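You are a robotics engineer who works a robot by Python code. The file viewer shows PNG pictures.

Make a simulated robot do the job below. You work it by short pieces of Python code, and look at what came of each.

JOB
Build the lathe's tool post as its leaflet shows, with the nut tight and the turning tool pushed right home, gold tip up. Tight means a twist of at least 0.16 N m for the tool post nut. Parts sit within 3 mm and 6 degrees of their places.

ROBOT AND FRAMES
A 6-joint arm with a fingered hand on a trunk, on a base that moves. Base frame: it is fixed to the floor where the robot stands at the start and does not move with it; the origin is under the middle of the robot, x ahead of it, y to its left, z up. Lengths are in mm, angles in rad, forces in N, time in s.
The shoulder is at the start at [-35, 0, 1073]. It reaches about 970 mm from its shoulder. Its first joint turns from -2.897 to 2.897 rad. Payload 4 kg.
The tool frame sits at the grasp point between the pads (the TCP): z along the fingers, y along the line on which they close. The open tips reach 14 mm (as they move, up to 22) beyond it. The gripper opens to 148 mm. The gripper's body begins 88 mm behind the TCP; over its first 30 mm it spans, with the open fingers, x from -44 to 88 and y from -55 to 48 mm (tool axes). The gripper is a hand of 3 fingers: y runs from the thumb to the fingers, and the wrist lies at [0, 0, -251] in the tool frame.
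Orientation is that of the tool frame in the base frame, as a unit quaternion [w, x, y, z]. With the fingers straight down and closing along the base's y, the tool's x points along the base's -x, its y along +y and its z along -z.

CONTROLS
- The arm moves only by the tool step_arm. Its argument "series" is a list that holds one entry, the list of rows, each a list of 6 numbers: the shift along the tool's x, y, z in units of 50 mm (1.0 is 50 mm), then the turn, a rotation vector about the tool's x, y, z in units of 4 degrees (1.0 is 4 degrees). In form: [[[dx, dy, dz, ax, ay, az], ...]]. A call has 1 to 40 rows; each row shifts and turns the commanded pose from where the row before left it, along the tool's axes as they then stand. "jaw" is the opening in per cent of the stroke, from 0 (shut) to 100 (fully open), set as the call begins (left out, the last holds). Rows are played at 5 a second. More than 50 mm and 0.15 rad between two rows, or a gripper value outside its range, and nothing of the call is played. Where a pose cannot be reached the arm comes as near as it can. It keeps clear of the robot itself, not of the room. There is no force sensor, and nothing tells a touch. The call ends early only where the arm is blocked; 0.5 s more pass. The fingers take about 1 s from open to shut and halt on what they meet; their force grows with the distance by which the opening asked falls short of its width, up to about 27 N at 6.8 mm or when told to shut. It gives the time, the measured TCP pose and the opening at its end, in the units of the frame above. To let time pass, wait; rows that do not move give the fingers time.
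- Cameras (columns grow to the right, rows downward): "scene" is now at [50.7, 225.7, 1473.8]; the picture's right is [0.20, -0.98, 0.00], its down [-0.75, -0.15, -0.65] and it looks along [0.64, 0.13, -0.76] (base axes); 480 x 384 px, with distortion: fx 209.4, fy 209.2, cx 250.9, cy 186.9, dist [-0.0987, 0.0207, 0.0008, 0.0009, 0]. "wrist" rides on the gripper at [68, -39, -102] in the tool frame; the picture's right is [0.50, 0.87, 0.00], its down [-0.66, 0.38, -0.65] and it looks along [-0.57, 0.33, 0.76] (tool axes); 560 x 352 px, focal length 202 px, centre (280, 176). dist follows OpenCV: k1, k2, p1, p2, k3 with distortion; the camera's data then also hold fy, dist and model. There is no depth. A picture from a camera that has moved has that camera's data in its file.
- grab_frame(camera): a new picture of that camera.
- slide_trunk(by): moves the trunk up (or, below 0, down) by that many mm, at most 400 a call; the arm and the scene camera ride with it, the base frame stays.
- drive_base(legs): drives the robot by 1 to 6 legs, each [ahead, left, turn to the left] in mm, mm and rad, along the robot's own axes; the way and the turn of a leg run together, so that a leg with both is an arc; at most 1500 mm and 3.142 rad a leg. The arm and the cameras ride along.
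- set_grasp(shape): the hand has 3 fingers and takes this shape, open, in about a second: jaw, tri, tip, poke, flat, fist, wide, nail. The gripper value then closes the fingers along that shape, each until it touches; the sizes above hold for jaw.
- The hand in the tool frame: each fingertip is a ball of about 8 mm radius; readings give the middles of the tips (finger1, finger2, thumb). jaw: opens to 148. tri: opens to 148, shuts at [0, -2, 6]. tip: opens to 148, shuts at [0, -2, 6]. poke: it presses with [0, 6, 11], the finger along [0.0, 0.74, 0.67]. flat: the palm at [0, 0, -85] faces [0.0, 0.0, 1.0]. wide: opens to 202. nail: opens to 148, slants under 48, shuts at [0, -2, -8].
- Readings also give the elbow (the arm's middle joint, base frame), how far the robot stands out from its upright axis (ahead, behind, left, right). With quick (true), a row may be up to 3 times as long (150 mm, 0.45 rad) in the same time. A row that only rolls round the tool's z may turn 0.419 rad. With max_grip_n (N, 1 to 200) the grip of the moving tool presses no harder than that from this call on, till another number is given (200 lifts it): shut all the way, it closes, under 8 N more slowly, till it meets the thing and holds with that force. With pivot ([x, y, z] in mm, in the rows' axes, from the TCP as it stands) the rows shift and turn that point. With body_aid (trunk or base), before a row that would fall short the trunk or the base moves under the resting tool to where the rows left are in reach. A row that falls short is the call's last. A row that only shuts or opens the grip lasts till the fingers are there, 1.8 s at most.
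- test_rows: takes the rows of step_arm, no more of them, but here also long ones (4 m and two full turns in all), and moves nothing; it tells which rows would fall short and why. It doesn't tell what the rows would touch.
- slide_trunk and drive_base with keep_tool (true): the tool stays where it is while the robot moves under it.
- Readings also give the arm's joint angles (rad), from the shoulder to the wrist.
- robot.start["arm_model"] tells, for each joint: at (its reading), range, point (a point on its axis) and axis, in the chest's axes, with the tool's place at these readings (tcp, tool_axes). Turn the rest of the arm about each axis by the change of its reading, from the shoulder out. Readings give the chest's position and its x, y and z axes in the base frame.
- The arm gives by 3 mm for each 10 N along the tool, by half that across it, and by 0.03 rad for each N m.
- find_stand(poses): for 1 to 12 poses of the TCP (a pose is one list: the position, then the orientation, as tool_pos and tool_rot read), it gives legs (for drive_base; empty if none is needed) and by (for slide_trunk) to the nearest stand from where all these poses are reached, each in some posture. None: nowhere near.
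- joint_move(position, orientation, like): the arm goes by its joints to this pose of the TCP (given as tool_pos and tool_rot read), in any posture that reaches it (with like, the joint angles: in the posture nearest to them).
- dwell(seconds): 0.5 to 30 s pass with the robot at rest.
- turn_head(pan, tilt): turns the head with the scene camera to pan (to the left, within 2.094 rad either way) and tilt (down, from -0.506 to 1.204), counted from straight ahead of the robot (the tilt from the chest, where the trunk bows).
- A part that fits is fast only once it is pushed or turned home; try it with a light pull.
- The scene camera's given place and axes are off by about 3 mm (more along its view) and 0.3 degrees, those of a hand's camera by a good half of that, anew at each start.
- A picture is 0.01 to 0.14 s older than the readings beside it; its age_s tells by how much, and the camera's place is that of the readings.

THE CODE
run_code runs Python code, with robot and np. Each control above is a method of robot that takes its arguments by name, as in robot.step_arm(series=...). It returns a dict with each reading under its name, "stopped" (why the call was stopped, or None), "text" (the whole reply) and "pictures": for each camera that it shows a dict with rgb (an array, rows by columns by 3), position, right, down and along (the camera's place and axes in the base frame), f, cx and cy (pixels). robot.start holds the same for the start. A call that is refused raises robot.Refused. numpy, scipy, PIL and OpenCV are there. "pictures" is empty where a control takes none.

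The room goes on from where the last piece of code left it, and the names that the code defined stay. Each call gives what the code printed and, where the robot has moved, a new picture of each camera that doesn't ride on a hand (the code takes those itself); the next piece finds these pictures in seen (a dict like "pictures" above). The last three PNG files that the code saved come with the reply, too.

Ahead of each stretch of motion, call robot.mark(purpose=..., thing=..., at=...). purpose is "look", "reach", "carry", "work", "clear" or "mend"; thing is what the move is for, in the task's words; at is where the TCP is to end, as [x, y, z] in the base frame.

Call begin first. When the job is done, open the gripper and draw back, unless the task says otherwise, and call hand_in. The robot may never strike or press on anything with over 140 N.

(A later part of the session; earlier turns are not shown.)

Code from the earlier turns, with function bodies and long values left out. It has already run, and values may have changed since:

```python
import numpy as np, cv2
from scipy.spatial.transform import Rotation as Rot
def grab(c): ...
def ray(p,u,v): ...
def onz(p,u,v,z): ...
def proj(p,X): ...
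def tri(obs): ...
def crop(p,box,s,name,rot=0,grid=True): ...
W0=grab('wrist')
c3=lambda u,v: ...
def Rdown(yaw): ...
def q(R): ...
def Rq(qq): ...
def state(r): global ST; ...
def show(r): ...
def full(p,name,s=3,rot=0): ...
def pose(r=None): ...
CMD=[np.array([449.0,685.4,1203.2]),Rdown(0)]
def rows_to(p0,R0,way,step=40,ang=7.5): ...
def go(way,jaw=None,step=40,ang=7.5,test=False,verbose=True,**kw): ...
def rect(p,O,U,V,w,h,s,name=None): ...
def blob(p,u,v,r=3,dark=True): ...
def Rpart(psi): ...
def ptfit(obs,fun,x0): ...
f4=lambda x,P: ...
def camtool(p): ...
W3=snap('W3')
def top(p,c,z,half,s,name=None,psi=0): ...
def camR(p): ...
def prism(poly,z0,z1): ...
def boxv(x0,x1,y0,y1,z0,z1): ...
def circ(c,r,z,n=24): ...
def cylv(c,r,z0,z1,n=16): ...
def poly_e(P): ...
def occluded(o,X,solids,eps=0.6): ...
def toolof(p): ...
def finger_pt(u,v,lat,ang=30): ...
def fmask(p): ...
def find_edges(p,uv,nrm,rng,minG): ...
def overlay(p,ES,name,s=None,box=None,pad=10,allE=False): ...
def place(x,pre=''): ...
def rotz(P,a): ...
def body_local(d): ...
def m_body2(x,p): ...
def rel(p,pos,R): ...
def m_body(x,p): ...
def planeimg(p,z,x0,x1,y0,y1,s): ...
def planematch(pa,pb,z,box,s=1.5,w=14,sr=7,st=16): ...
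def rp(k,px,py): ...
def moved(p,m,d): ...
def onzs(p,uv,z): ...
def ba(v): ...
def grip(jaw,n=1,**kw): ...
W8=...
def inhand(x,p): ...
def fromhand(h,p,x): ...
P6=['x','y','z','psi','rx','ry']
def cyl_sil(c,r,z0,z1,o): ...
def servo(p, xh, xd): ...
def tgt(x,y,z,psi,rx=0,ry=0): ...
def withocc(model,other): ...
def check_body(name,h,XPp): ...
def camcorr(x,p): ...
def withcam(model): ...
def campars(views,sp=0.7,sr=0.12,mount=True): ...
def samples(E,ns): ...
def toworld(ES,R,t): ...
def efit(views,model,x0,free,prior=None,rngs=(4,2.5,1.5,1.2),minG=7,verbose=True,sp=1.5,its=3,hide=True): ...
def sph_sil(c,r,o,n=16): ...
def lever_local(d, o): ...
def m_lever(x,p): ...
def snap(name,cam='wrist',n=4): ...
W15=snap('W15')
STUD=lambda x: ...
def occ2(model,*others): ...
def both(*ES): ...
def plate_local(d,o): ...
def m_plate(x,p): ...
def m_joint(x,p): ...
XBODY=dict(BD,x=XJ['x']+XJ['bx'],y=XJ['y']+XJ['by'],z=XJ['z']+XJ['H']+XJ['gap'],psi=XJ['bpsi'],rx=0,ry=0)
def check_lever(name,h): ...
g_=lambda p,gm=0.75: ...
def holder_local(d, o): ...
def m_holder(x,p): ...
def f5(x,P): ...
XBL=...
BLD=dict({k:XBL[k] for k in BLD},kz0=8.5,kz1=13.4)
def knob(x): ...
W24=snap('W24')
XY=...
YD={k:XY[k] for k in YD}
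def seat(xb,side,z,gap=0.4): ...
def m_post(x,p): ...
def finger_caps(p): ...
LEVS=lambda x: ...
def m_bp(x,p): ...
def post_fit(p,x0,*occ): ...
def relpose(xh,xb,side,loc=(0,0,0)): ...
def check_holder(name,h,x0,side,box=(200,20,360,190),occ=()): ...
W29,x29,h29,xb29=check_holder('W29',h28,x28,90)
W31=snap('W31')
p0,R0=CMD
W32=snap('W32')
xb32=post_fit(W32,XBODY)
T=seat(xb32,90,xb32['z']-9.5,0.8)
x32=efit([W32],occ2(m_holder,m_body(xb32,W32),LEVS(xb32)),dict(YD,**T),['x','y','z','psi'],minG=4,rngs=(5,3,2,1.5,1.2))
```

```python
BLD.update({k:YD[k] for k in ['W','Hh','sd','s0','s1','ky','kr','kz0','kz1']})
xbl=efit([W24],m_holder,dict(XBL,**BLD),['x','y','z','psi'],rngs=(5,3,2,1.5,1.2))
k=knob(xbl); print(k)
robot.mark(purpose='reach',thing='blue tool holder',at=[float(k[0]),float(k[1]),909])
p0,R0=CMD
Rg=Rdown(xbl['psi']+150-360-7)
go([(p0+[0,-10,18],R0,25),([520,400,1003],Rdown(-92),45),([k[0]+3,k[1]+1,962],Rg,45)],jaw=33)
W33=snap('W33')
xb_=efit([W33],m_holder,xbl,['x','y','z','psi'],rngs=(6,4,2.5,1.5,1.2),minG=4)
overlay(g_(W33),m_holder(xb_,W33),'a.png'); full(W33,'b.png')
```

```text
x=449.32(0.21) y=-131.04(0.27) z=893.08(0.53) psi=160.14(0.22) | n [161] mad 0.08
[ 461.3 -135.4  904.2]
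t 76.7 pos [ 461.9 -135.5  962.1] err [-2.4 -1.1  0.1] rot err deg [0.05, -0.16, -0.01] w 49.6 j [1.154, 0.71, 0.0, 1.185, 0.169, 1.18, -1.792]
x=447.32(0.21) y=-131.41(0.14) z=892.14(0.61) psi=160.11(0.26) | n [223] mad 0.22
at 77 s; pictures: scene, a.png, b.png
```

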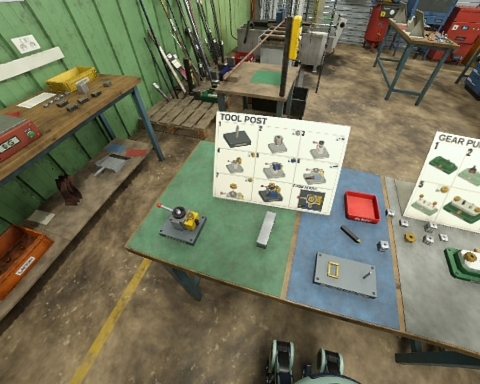

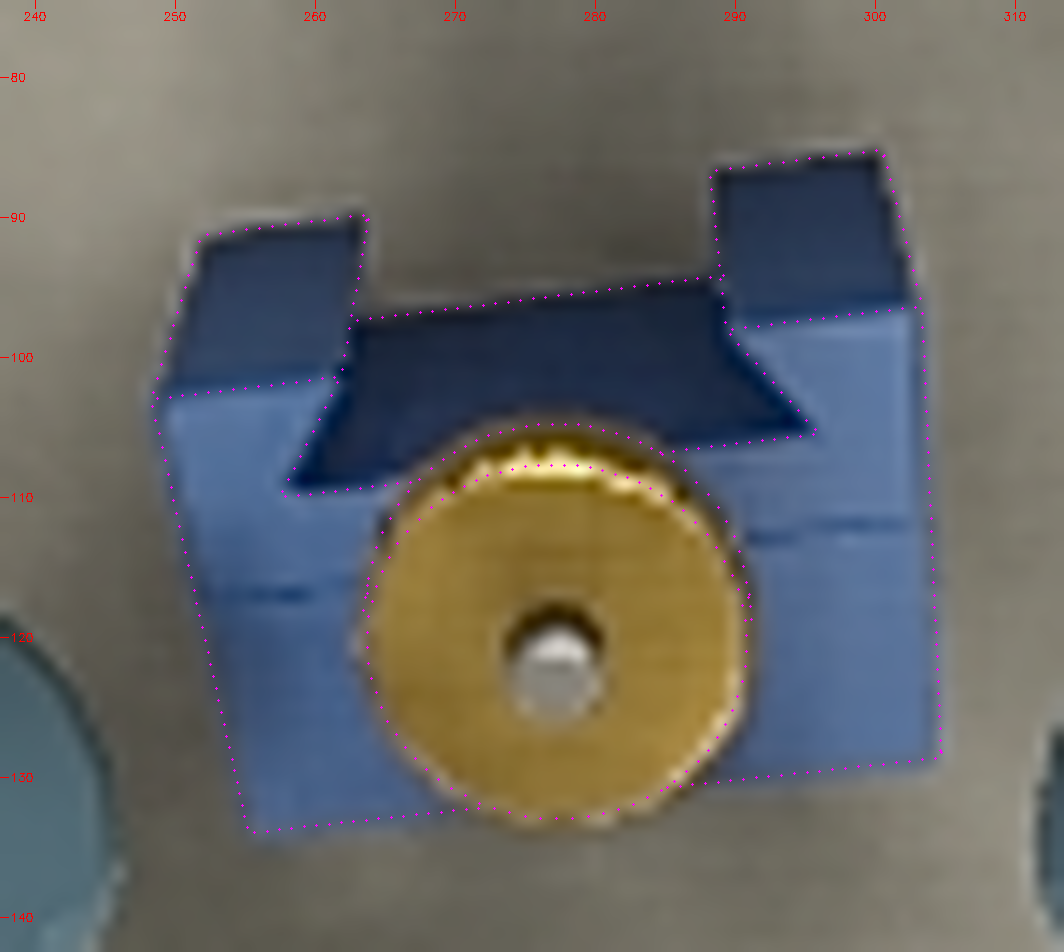

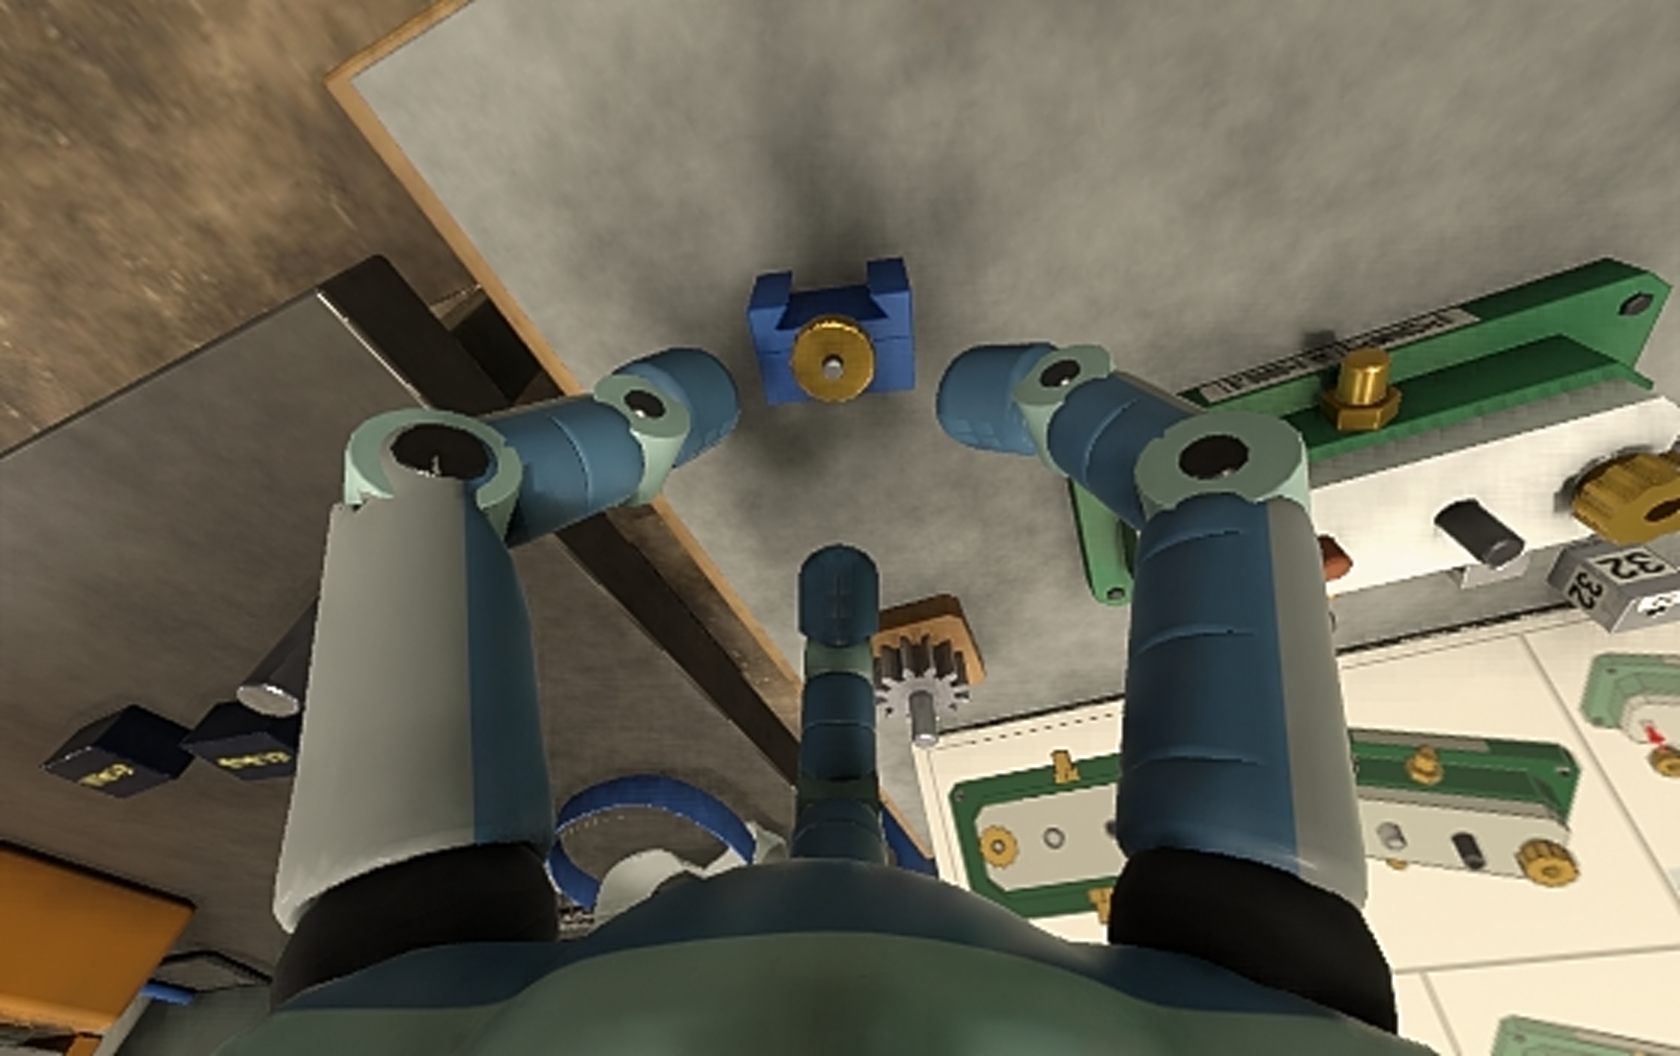

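```python
vs=[W15,W0,W24,W33]; pr=campars(vs,mount=False)
XBL=efit(vs,withcam(occ2(m_holder,m_holder(XY,W15))),dict(xbl,x=448,y=-131,z=892.3,W24dx=-1,W33dx=0.7),['x','y','z','psi','W','Dp','Hh','ky','kr','kz1']+list(pr),prior=pr,rngs=(3,2.5,2,1.5,1.2),minG=4)
BLD={k:XBL[k] for k in BLD}
xb_=efit([W33],m_holder,dict(xb_,**BLD),['x','y','z','psi'],rngs=(2,1.5,1.2),minG=4)
k=knob(xb_); g=np.array([k[0],k[1],xb_['z']+17.6]); Rg=Rdown(xb_['psi']+150-7)
go([(*rel(W33,g+[0,0,14],Rg),22),(*rel(W33,g,Rg),7)])
W34=snap('W34'); x34=efit([W34],m_holder,xb_,['x','y','z','psi'],rngs=(6,4,2.5,1.5,1.2),minG=4)
tp,tR=toolof(W34); kk=tR.inv().apply(knob(x34)-tp); print(inhand(x34,W34)[1],'knob',kk,ST['fingertips'])
overlay(g_(W34),m_holder(x34,W34),'a.png',box=(190,90,370,230))
```

```text
x=448.05(0.48) y=-131.28(0.61) z=891.97(0.72) psi=160.15(0.17) W=23.47(0.10) Dp=30.50(0.17) Hh=29.64(0.23) ky=-12.56(0.13) kr=12.11(0.08) kz1=13.66(0.19) | n [136, 164, 166, 233] mad 0.16
x=447.44(0.19) y=-131.48(0.13) z=891.82(0.54) psi=160.10(0.25) | n [234] mad 0.16
t 77.9 pos [ 457.6 -134.   909.3] err [-4.   1.1  0.1] rot err deg [-0.04, -0.26, 0.09] w 49.6 j [1.145, 0.763, 0.0, 1.248, 0.178, 1.066, -1.806]
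x=446.35(0.15) y=-131.72(0.10) z=891.38(0.28) psi=160.08(0.20) | n [268] mad 0.17
[ 9.6 -7.2 17.2] knob [-0.5  0.3  6.1] [[28.2, 16.1, 6.4], [-27.5, 15.5, 5.8], [0.0, -32.6, 5.9]]
at 78 s; pictures: scene, a.png
```

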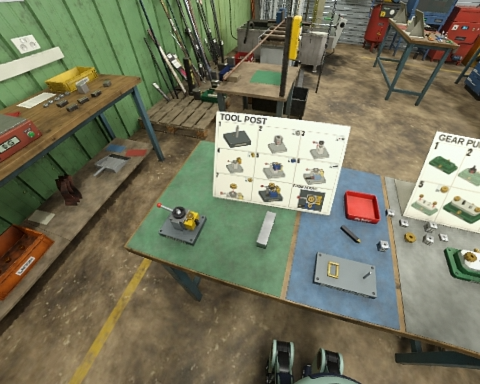

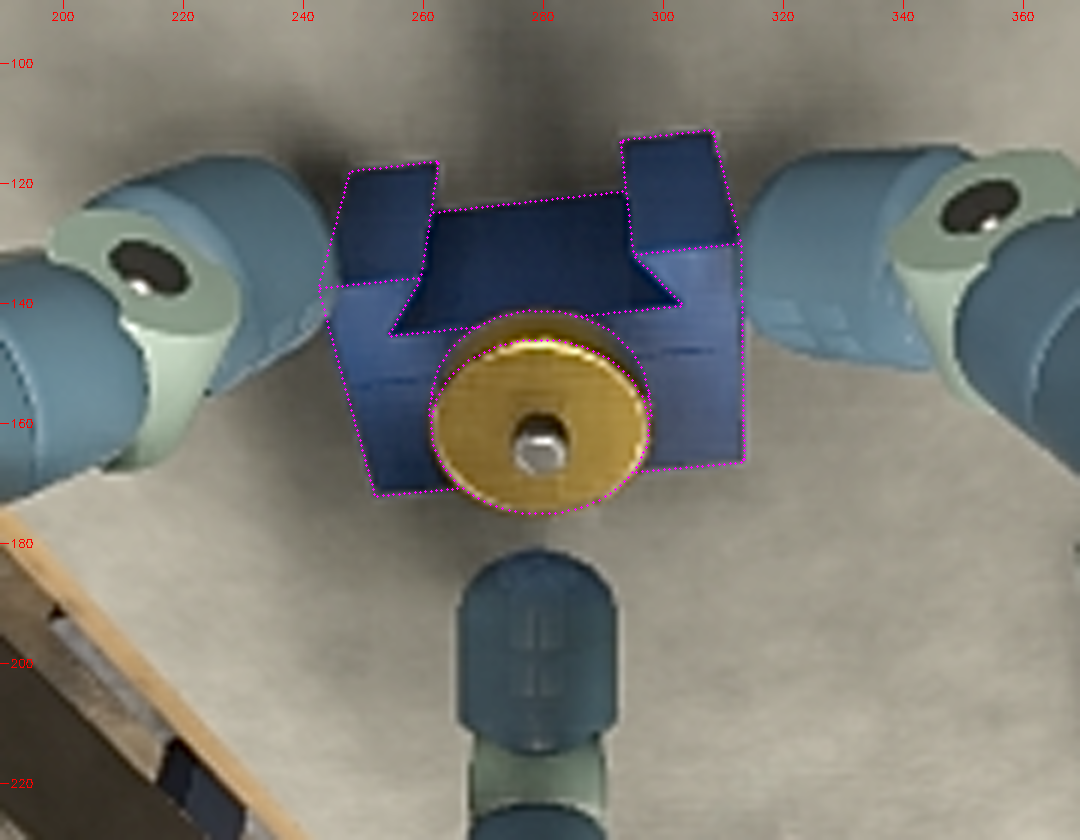

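```python
grip(7,max_grip_n=16)
W35=snap('W35'); x35=efit([W35],m_holder,dict(x34,rx=0,ry=0),P6,minG=4); h35=inhand(x35,W35); print(h35[1])
robot.mark(purpose='carry',thing='blue tool holder',at=[537,942,949])
p0,R0=CMD
go([(p0+[0,0,21],R0,7)])
W36=snap('W36'); x36=efit([W36],m_holder,fromhand(h35,W36,x35),P6,minG=4); h36=inhand(x36,W36); print(h36[1],ST['fingertips'])
overlay(g_(W35),m_holder(x35,W35),'a.png',box=(210,90,350,220));overlay(g_(W36),m_holder(x36,W36),'b.png',box=(210,90,350,220))
XBODY.update(psi=-5.0)
T=seat(XBODY,0,XBODY['z']+8+BLD['Hh'],2.5)
w=servo(W36,x36,T); print(w[0])
yA=-56.9
way=[([466,-70,990],Rdown(yA+12),35),([485,400,1003],Rdown(yA+100)),(w[0]+[-22,-70,14],Rot.from_euler('z',-10,degrees=True)*w[1]),(*w,22)]
go(way,ang=8,test=True)
```

```text
t 79.5 None w 23.4 tips [[15.0, 7.8, 4.4], [-15.6, 8.7, 5.0], [-0.1, -16.2, 5.1]] radii [16.9, 17.9, 16.2] pos [457.7, -134.1, 908.8]
x=446.13(0.21) y=-131.88(0.14) z=891.33(0.33) psi=161.31(0.32) rx=0.42(0.30) ry=0.41(0.22) | n [148] mad 0.16
[ 9.6 -7.5 16.7]
t 81.3 pos [ 457.7 -135.   930.5] err [-3.9  0.1  0.3] rot err deg [-0.04, -0.26, 0.09] w 22.9 j [1.152, 0.738, 0.0, 1.23, 0.175, 1.108, -1.803]
x=447.41(0.21) y=-130.16(0.14) z=912.50(0.33) psi=160.37(0.33) rx=0.79(0.32) ry=0.58(0.23) | n [144] mad 0.16
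[ 9.5 -7.3 16.8] [[14.3, 7.8, 4.4], [-15.6, 8.7, 5.0], [-0.1, -16.2, 5.1]]
[539.7 941.2 989.3]
31 every row is in reach
fingertips at the last pose, as now bent (base frame): [[544.0, 926.0, 984.0], [522.0, 945.0, 983.0], [550.0, 953.0, 983.0]]
at 81 s; pictures: scene, a.png, b.png
```

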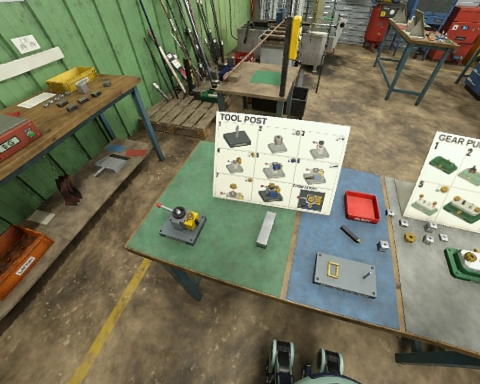

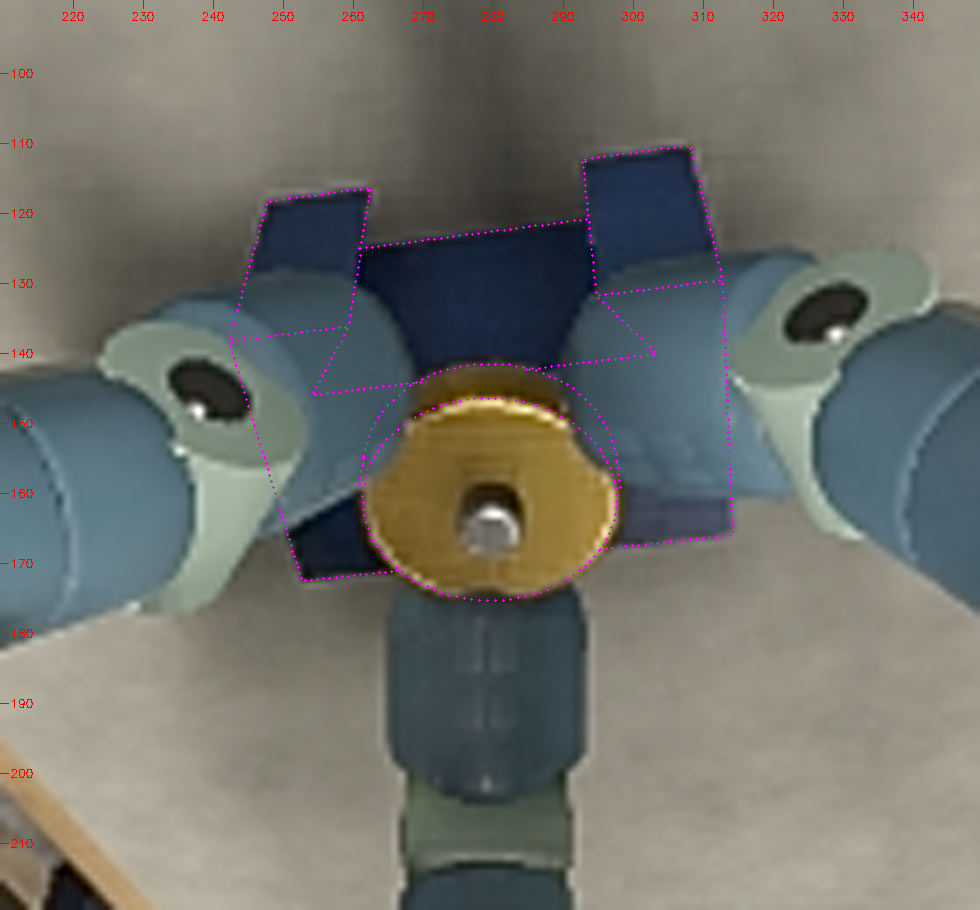

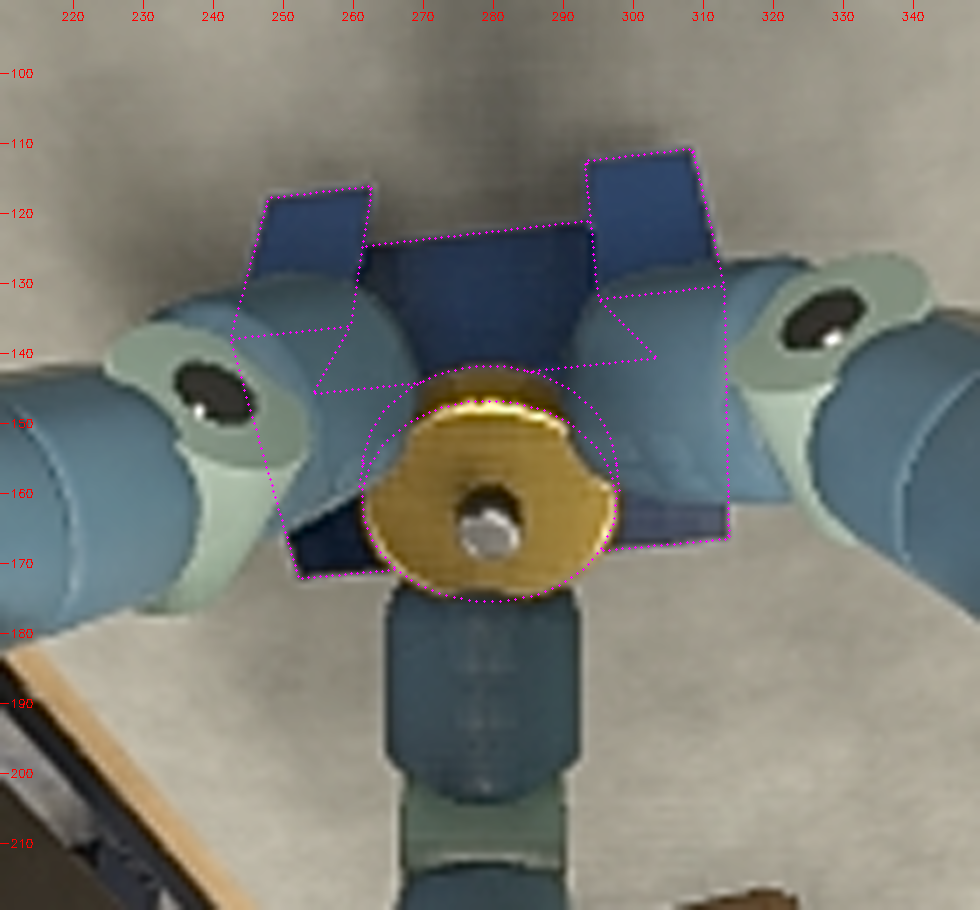

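```python
way[-1]=(w[0]+[-4.5,1,0],w[1],22)
go(way,ang=8)
XYEL=dict(YD,**seat(XBODY,90,XBODY['z']-9.7,1.5))
_b=(200,20,360,190)
W37,x37,h37,xb37=check_holder('W37',h36,x36,0,box=(180,10,400,190),occ=(([],m_holder(XYEL,W36)[1]),))
full(W37,'c.png')
```

```text
t 87.9 pos [534.5 942.5 988.4] err [-0.7  0.3 -0.9] rot err deg [-0.42, 0.04, -0.22] w 22.9 j [-1.018, 0.67, 0.0, 1.147, -0.14, 1.243, -2.913]
x=546.08(0.23) y=941.90(0.13) z=971.02(0.33) psi=-5.34(0.34) rx=-0.61(0.36) ry=-0.23(0.21) | n [148] mad 0.16
x=575.44(0.06) y=939.39(0.07) z=935.75(0.32) psi=-3.93(0.17) | n [186] mad 0.23
inhand [ 9.5 -7.6 16.9] top {'side': np.float64(-0.49), 'gap': np.float64(5.76), 'z': np.float64(35.27), 'dpsi': -1.41} bottom {'side': np.float64(-0.18), 'gap': np.float64(5.62), 'z': np.float64(5.63), 'dpsi': -1.41} camerr [-1.1  0.5 -1.2] [[14.3, 7.8, 4.4], [-15.6, 8.7, 5.0], [-0.1, -16.2, 5.1]]
at 88 s; pictures: scene, a.png, b.png, c.png
```

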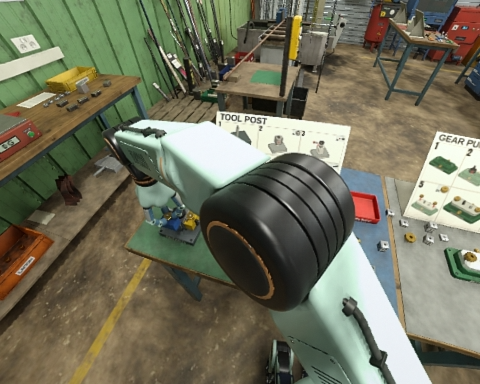

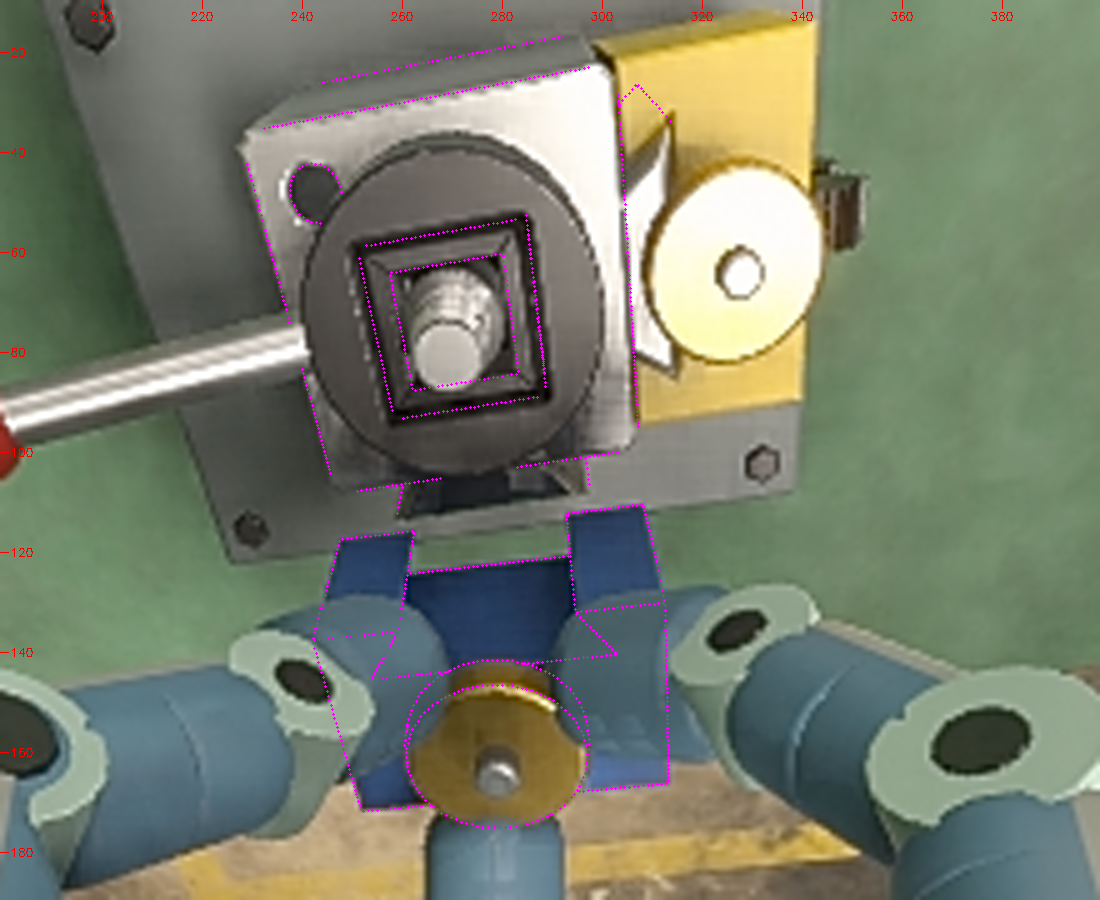

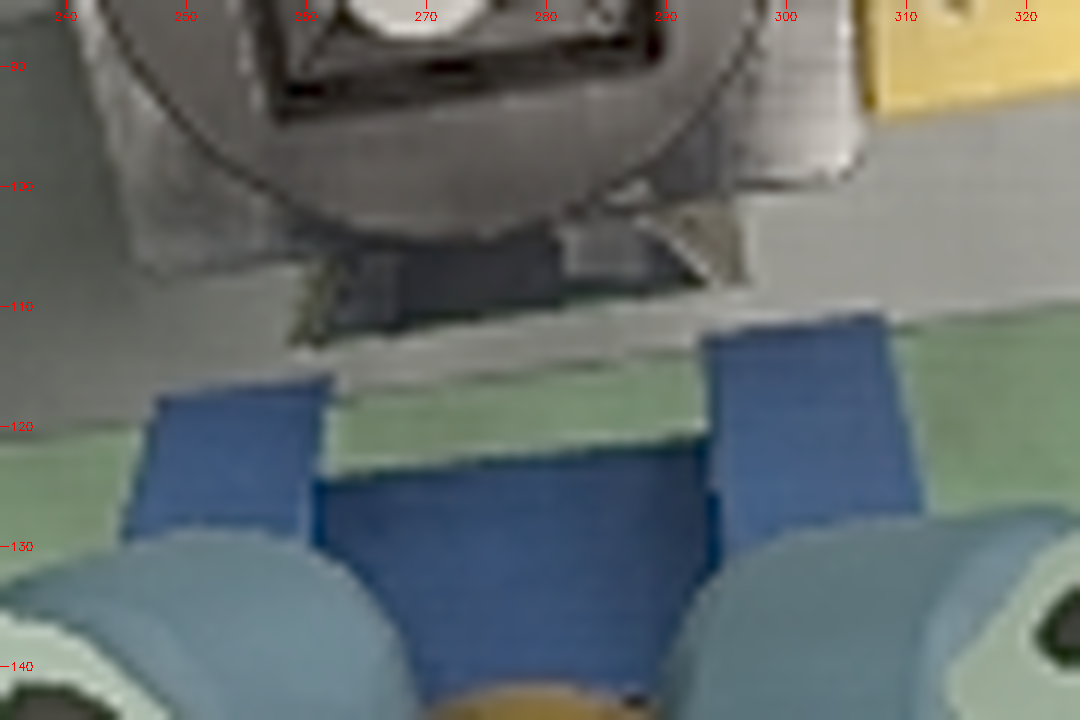

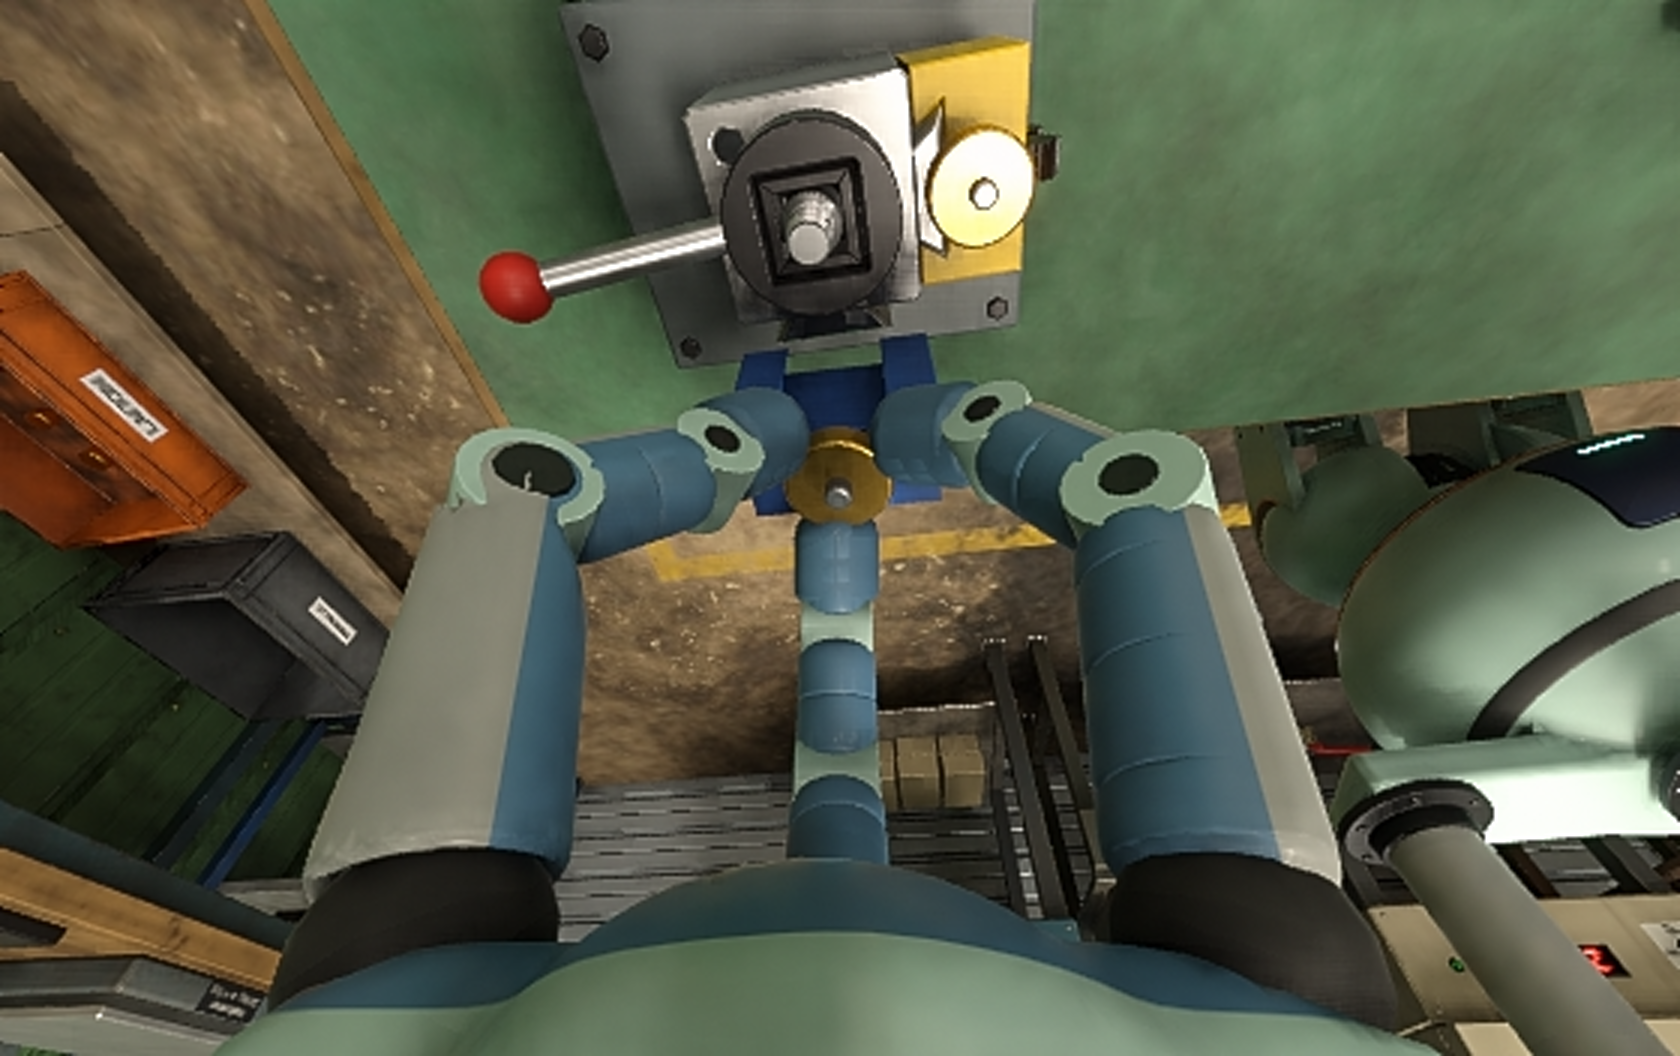

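```python
def post_fit(p,x0,*occ):
    return efit([p],occ2(m_body,LEVS(x0),STUD(x0),*occ),x0,['x','y','z','psi'],prior={'z':(933.6,0.25)},minG=4,rngs=(4,3,2,1.5,1.2))
XBODY.update(psi=-4.1)
YO=([],m_holder(XYEL,W36)[1])
xb=post_fit(W37,XBODY,m_holder(x37,W37),YO); print(relpose(x37,xb,0))
xy37=efit([W37],occ2(m_holder,m_body(xb,W37),LEVS(xb)),XYEL,['x','y','z','psi'],minG=4,rngs=(4,3,2,1.5,1.2)); print('yellow',relpose(xy37,xb,90))
T=seat(xb,0,xb['z']+2.5+BLD['Hh'],1.0); T.update(rx=-0.3,ry=-0.2)
go([(*servo(W37,x37,T),8)])
W38,x38,h38,xb38=check_holder('W38',h37,x37,0,box=(180,10,400,190),occ=(YO,))
```

```text
x=575.20(0.05) y=940.02(0.05) z=933.46(0.19) psi=-4.06(0.16) | n [196] mad 0.21
{'side': np.float64(0.19), 'gap': np.float64(5.48), 'z': np.float64(37.56), 'dpsi': -1.29}
x=573.06(0.08) y=914.88(0.08) z=924.14(0.32) psi=86.41(0.19) | n [227] mad 0.19
yellow {'side': np.float64(-0.36), 'gap': np.float64(1.53), 'z': np.float64(-9.32), 'dpsi': 0.46}
t 88.4 pos [539.2 942.  981.4] err [-0.5  0.3 -2.5] rot err deg [-0.03, 0.22, -0.17] w 22.9 j [-1.005, 0.672, 0.0, 1.155, -0.131, 1.22, -2.95]
x=551.83(0.23) y=943.03(0.13) z=965.01(0.33) psi=-4.33(0.37) rx=0.25(0.36) ry=-0.55(0.23) | n [141] mad 0.17
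x=576.14(0.06) y=939.92(0.06) z=933.56(0.22) psi=-3.87(0.21) | n [173] mad 0.28
inhand [ 9.6 -7.5 16.9] top {'side': np.float64(-1.46), 'gap': np.float64(0.76), 'z': np.float64(31.45), 'dpsi': -0.45} bottom {'side': np.float64(-1.61), 'gap': np.float64(0.49), 'z': np.float64(1.81), 'dpsi': -0.45} camerr [ 0.2  1.7 -1.8] [[14.3, 7.8, 4.4], [-15.6, 8.7, 5.0], [-0.1, -16.2, 5.1]]
at 88 s; pictures: scene, a.png, b.png
```

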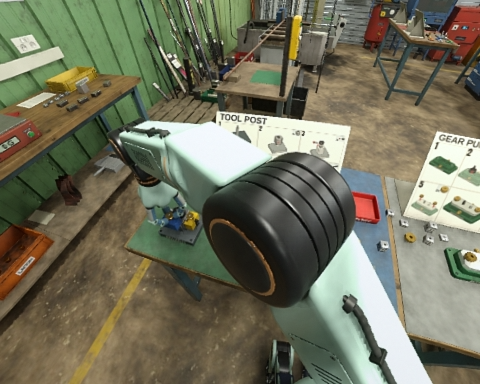

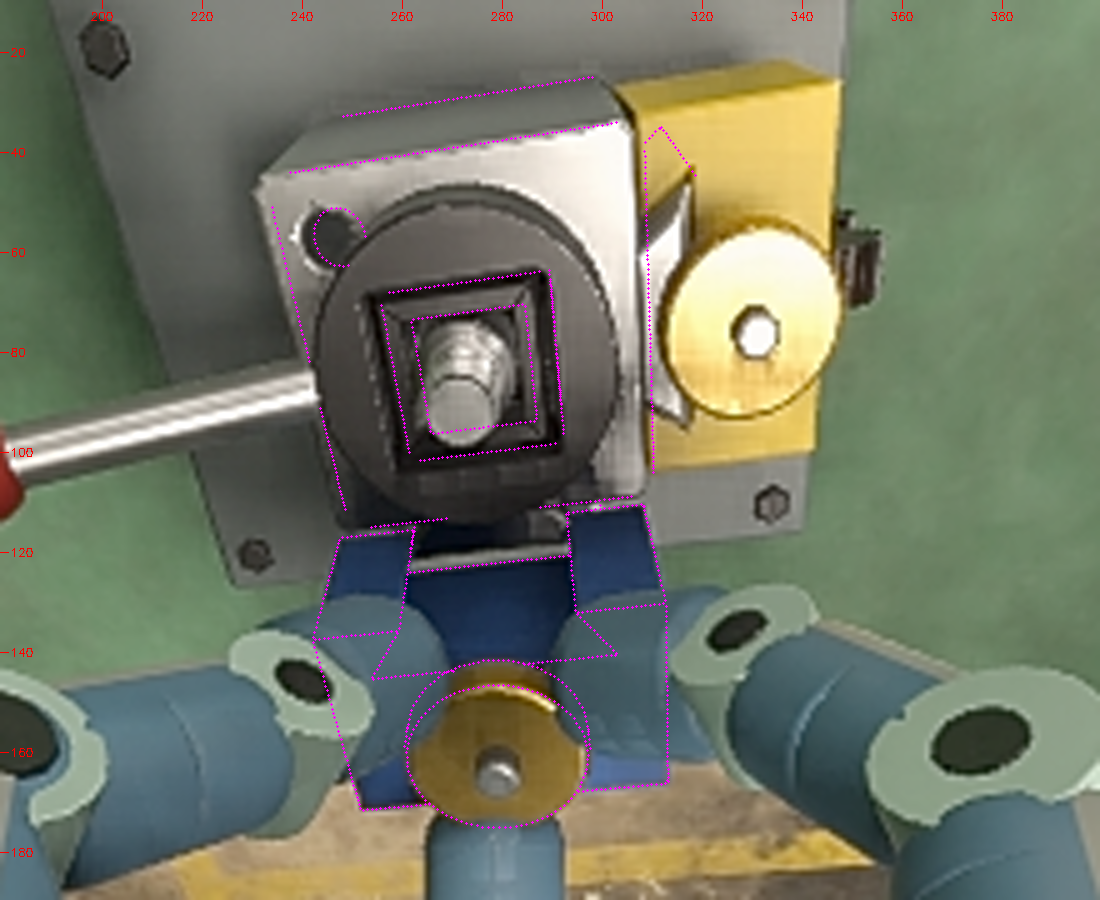

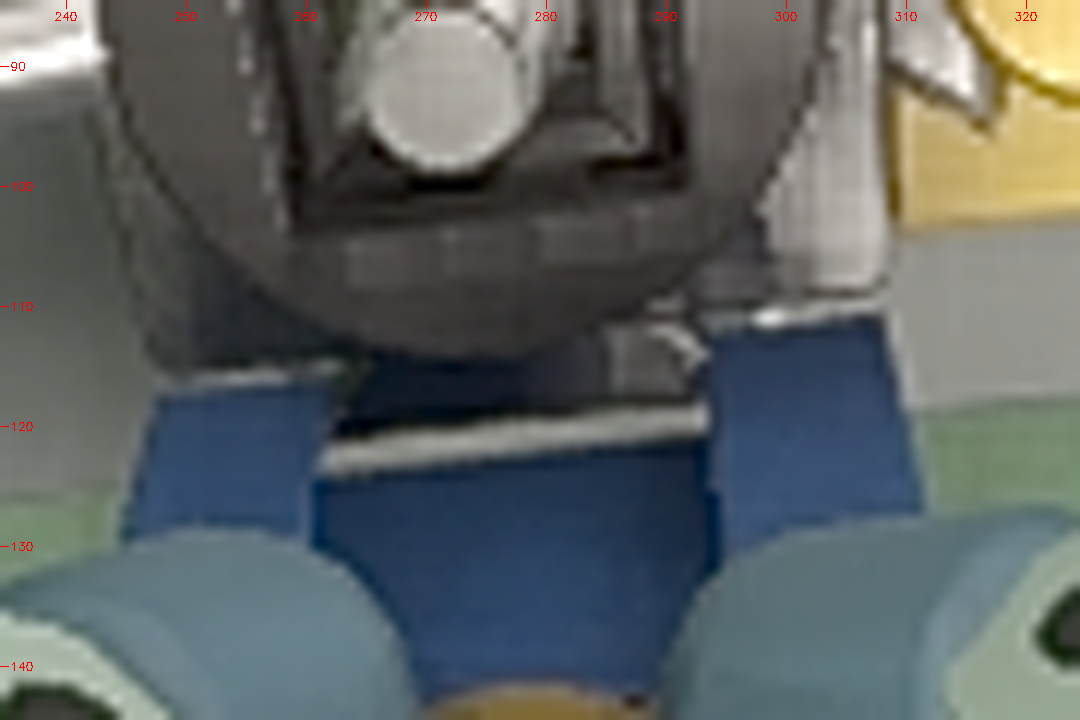

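```python
xb38=efit([W38],occ2(m_body,LEVS(xb38),STUD(xb38),m_holder(x38,W38),YO),dict(xb38,y=xb38['y']+1.3,x=xb38['x']+0.1),['x','y','z','psi'],prior={'z':(933.0,0.3)},minG=4,rngs=(1.5,1.2,1.2))
rp_=relpose(x38,xb38,0,(0,0,-BLD['Hh'])); print(rp_)
p0,R0=CMD
d=np.array([-(1.0-rp_['gap']),np.clip(rp_['side'],-0.6,0.6),0]); d[0]=np.clip(d[0],-0.7,0); print(d)
go([(p0+d+[0,0,-0.7],R0),(p0+d+[0,0,-16],R0,4)])
W39=snap('W39'); print(toolof(W39)[0]-CMD[0],ST['fingertips'])
crop(g_(W39),(200,40,360,200),6,'a.png')
```

```text
x=576.17(0.06) y=941.51(0.06) z=933.07(0.22) psi=-4.06(0.17) | n [201] mad 0.29
{'side': np.float64(0.06), 'gap': np.float64(0.42), 'z': np.float64(2.3), 'dpsi': -0.27}
[-0.6  0.1  0. ]
t 89.6 pos [538.9 941.9 966.8] err [-0.2  0.1 -1.1] rot err deg [-0.03, 0.22, -0.17] w 22.6 j [-1.004, 0.684, 0.0, 1.178, -0.133, 1.185, -2.948]
[ 0.6  0.6 -1. ] [[14.0, 7.9, 4.2], [-15.6, 8.7, 5.0], [-0.1, -16.2, 5.1]]
at 90 s; pictures: scene, a.png
```

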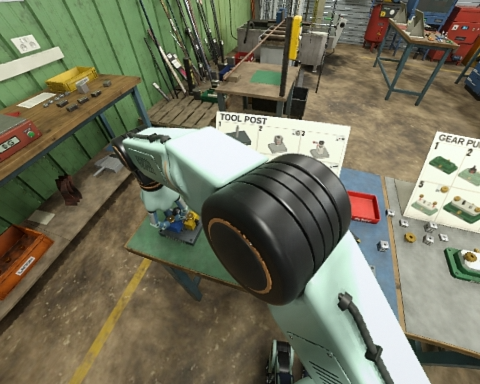

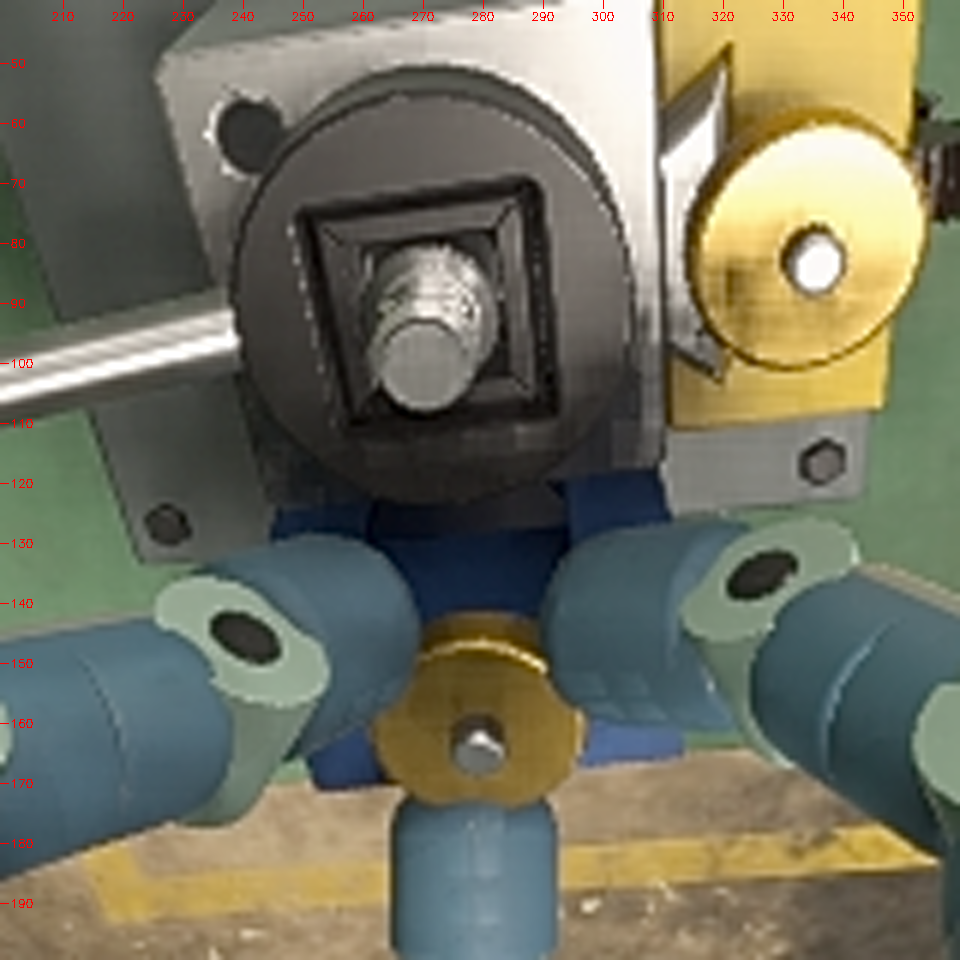

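```python
p0,R0=CMD
go([(p0+[0,0,-16.2],R0,4.5)])
robot.mark(purpose='clear',thing='blue tool holder',at=[539,942,990])
p0,R0=CMD
go([(p0+[0,0,0.5],R0),(p0+[0,0,1],R0),(p0+[0,0,5],R0),(p0+[0,0,34],R0)],jaw=24)
W40=snap('W40'); xb40=post_fit(W40,dict(XBODY,x=575.3,y=940),YO)
T=seat(xb40,0,xb40['z']-9.5,1.2)
x40=efit([W40],occ2(m_holder,m_body(xb40,W40),LEVS(xb40)),dict(BLD,**T),['x','y','z','psi'],minG=4,rngs=(4,3,2,1.5,1.2)); print(relpose(x40,xb40,0))
overlay(g_(W40),both(m_holder(x40,W40),m_body(xb40,W40),LEVS(xb40)),'a.png',box=(200,10,370,180))
crop(g_(W3),(300,80,360,130),16,'b.png'); crop(g_(W8),(435,170,515,225),14,'c.png')
```

```text
t 90.7 pos [538.8 942.  950.7] err [-0.3  0.2 -1. ] rot err deg [-0.03, 0.22, -0.17] w 22.6 j [-0.998, 0.702, 0.0, 1.196, -0.133, 1.15, -2.946]
t 92.6 pos [538.  942.  985.1] err [-1.1  0.2 -0.6] rot err deg [0.23, 0.24, -0.17] w 35.6 j [-1.007, 0.668, 0.0, 1.154, -0.129, 1.223, -2.948]
x=574.91(0.06) y=939.80(0.05) z=933.77(0.19) psi=-3.98(0.16) | n [213] mad 0.26
x=548.53(0.37) y=941.36(0.18) z=924.00(0.73) psi=-5.74(0.64) | n [115] mad 0.21
{'side': np.float64(0.27), 'gap': np.float64(2.73), 'z': np.float64(-9.77), 'dpsi': -1.76}
at 93 s; pictures: scene, a.png, b.png, c.png
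```

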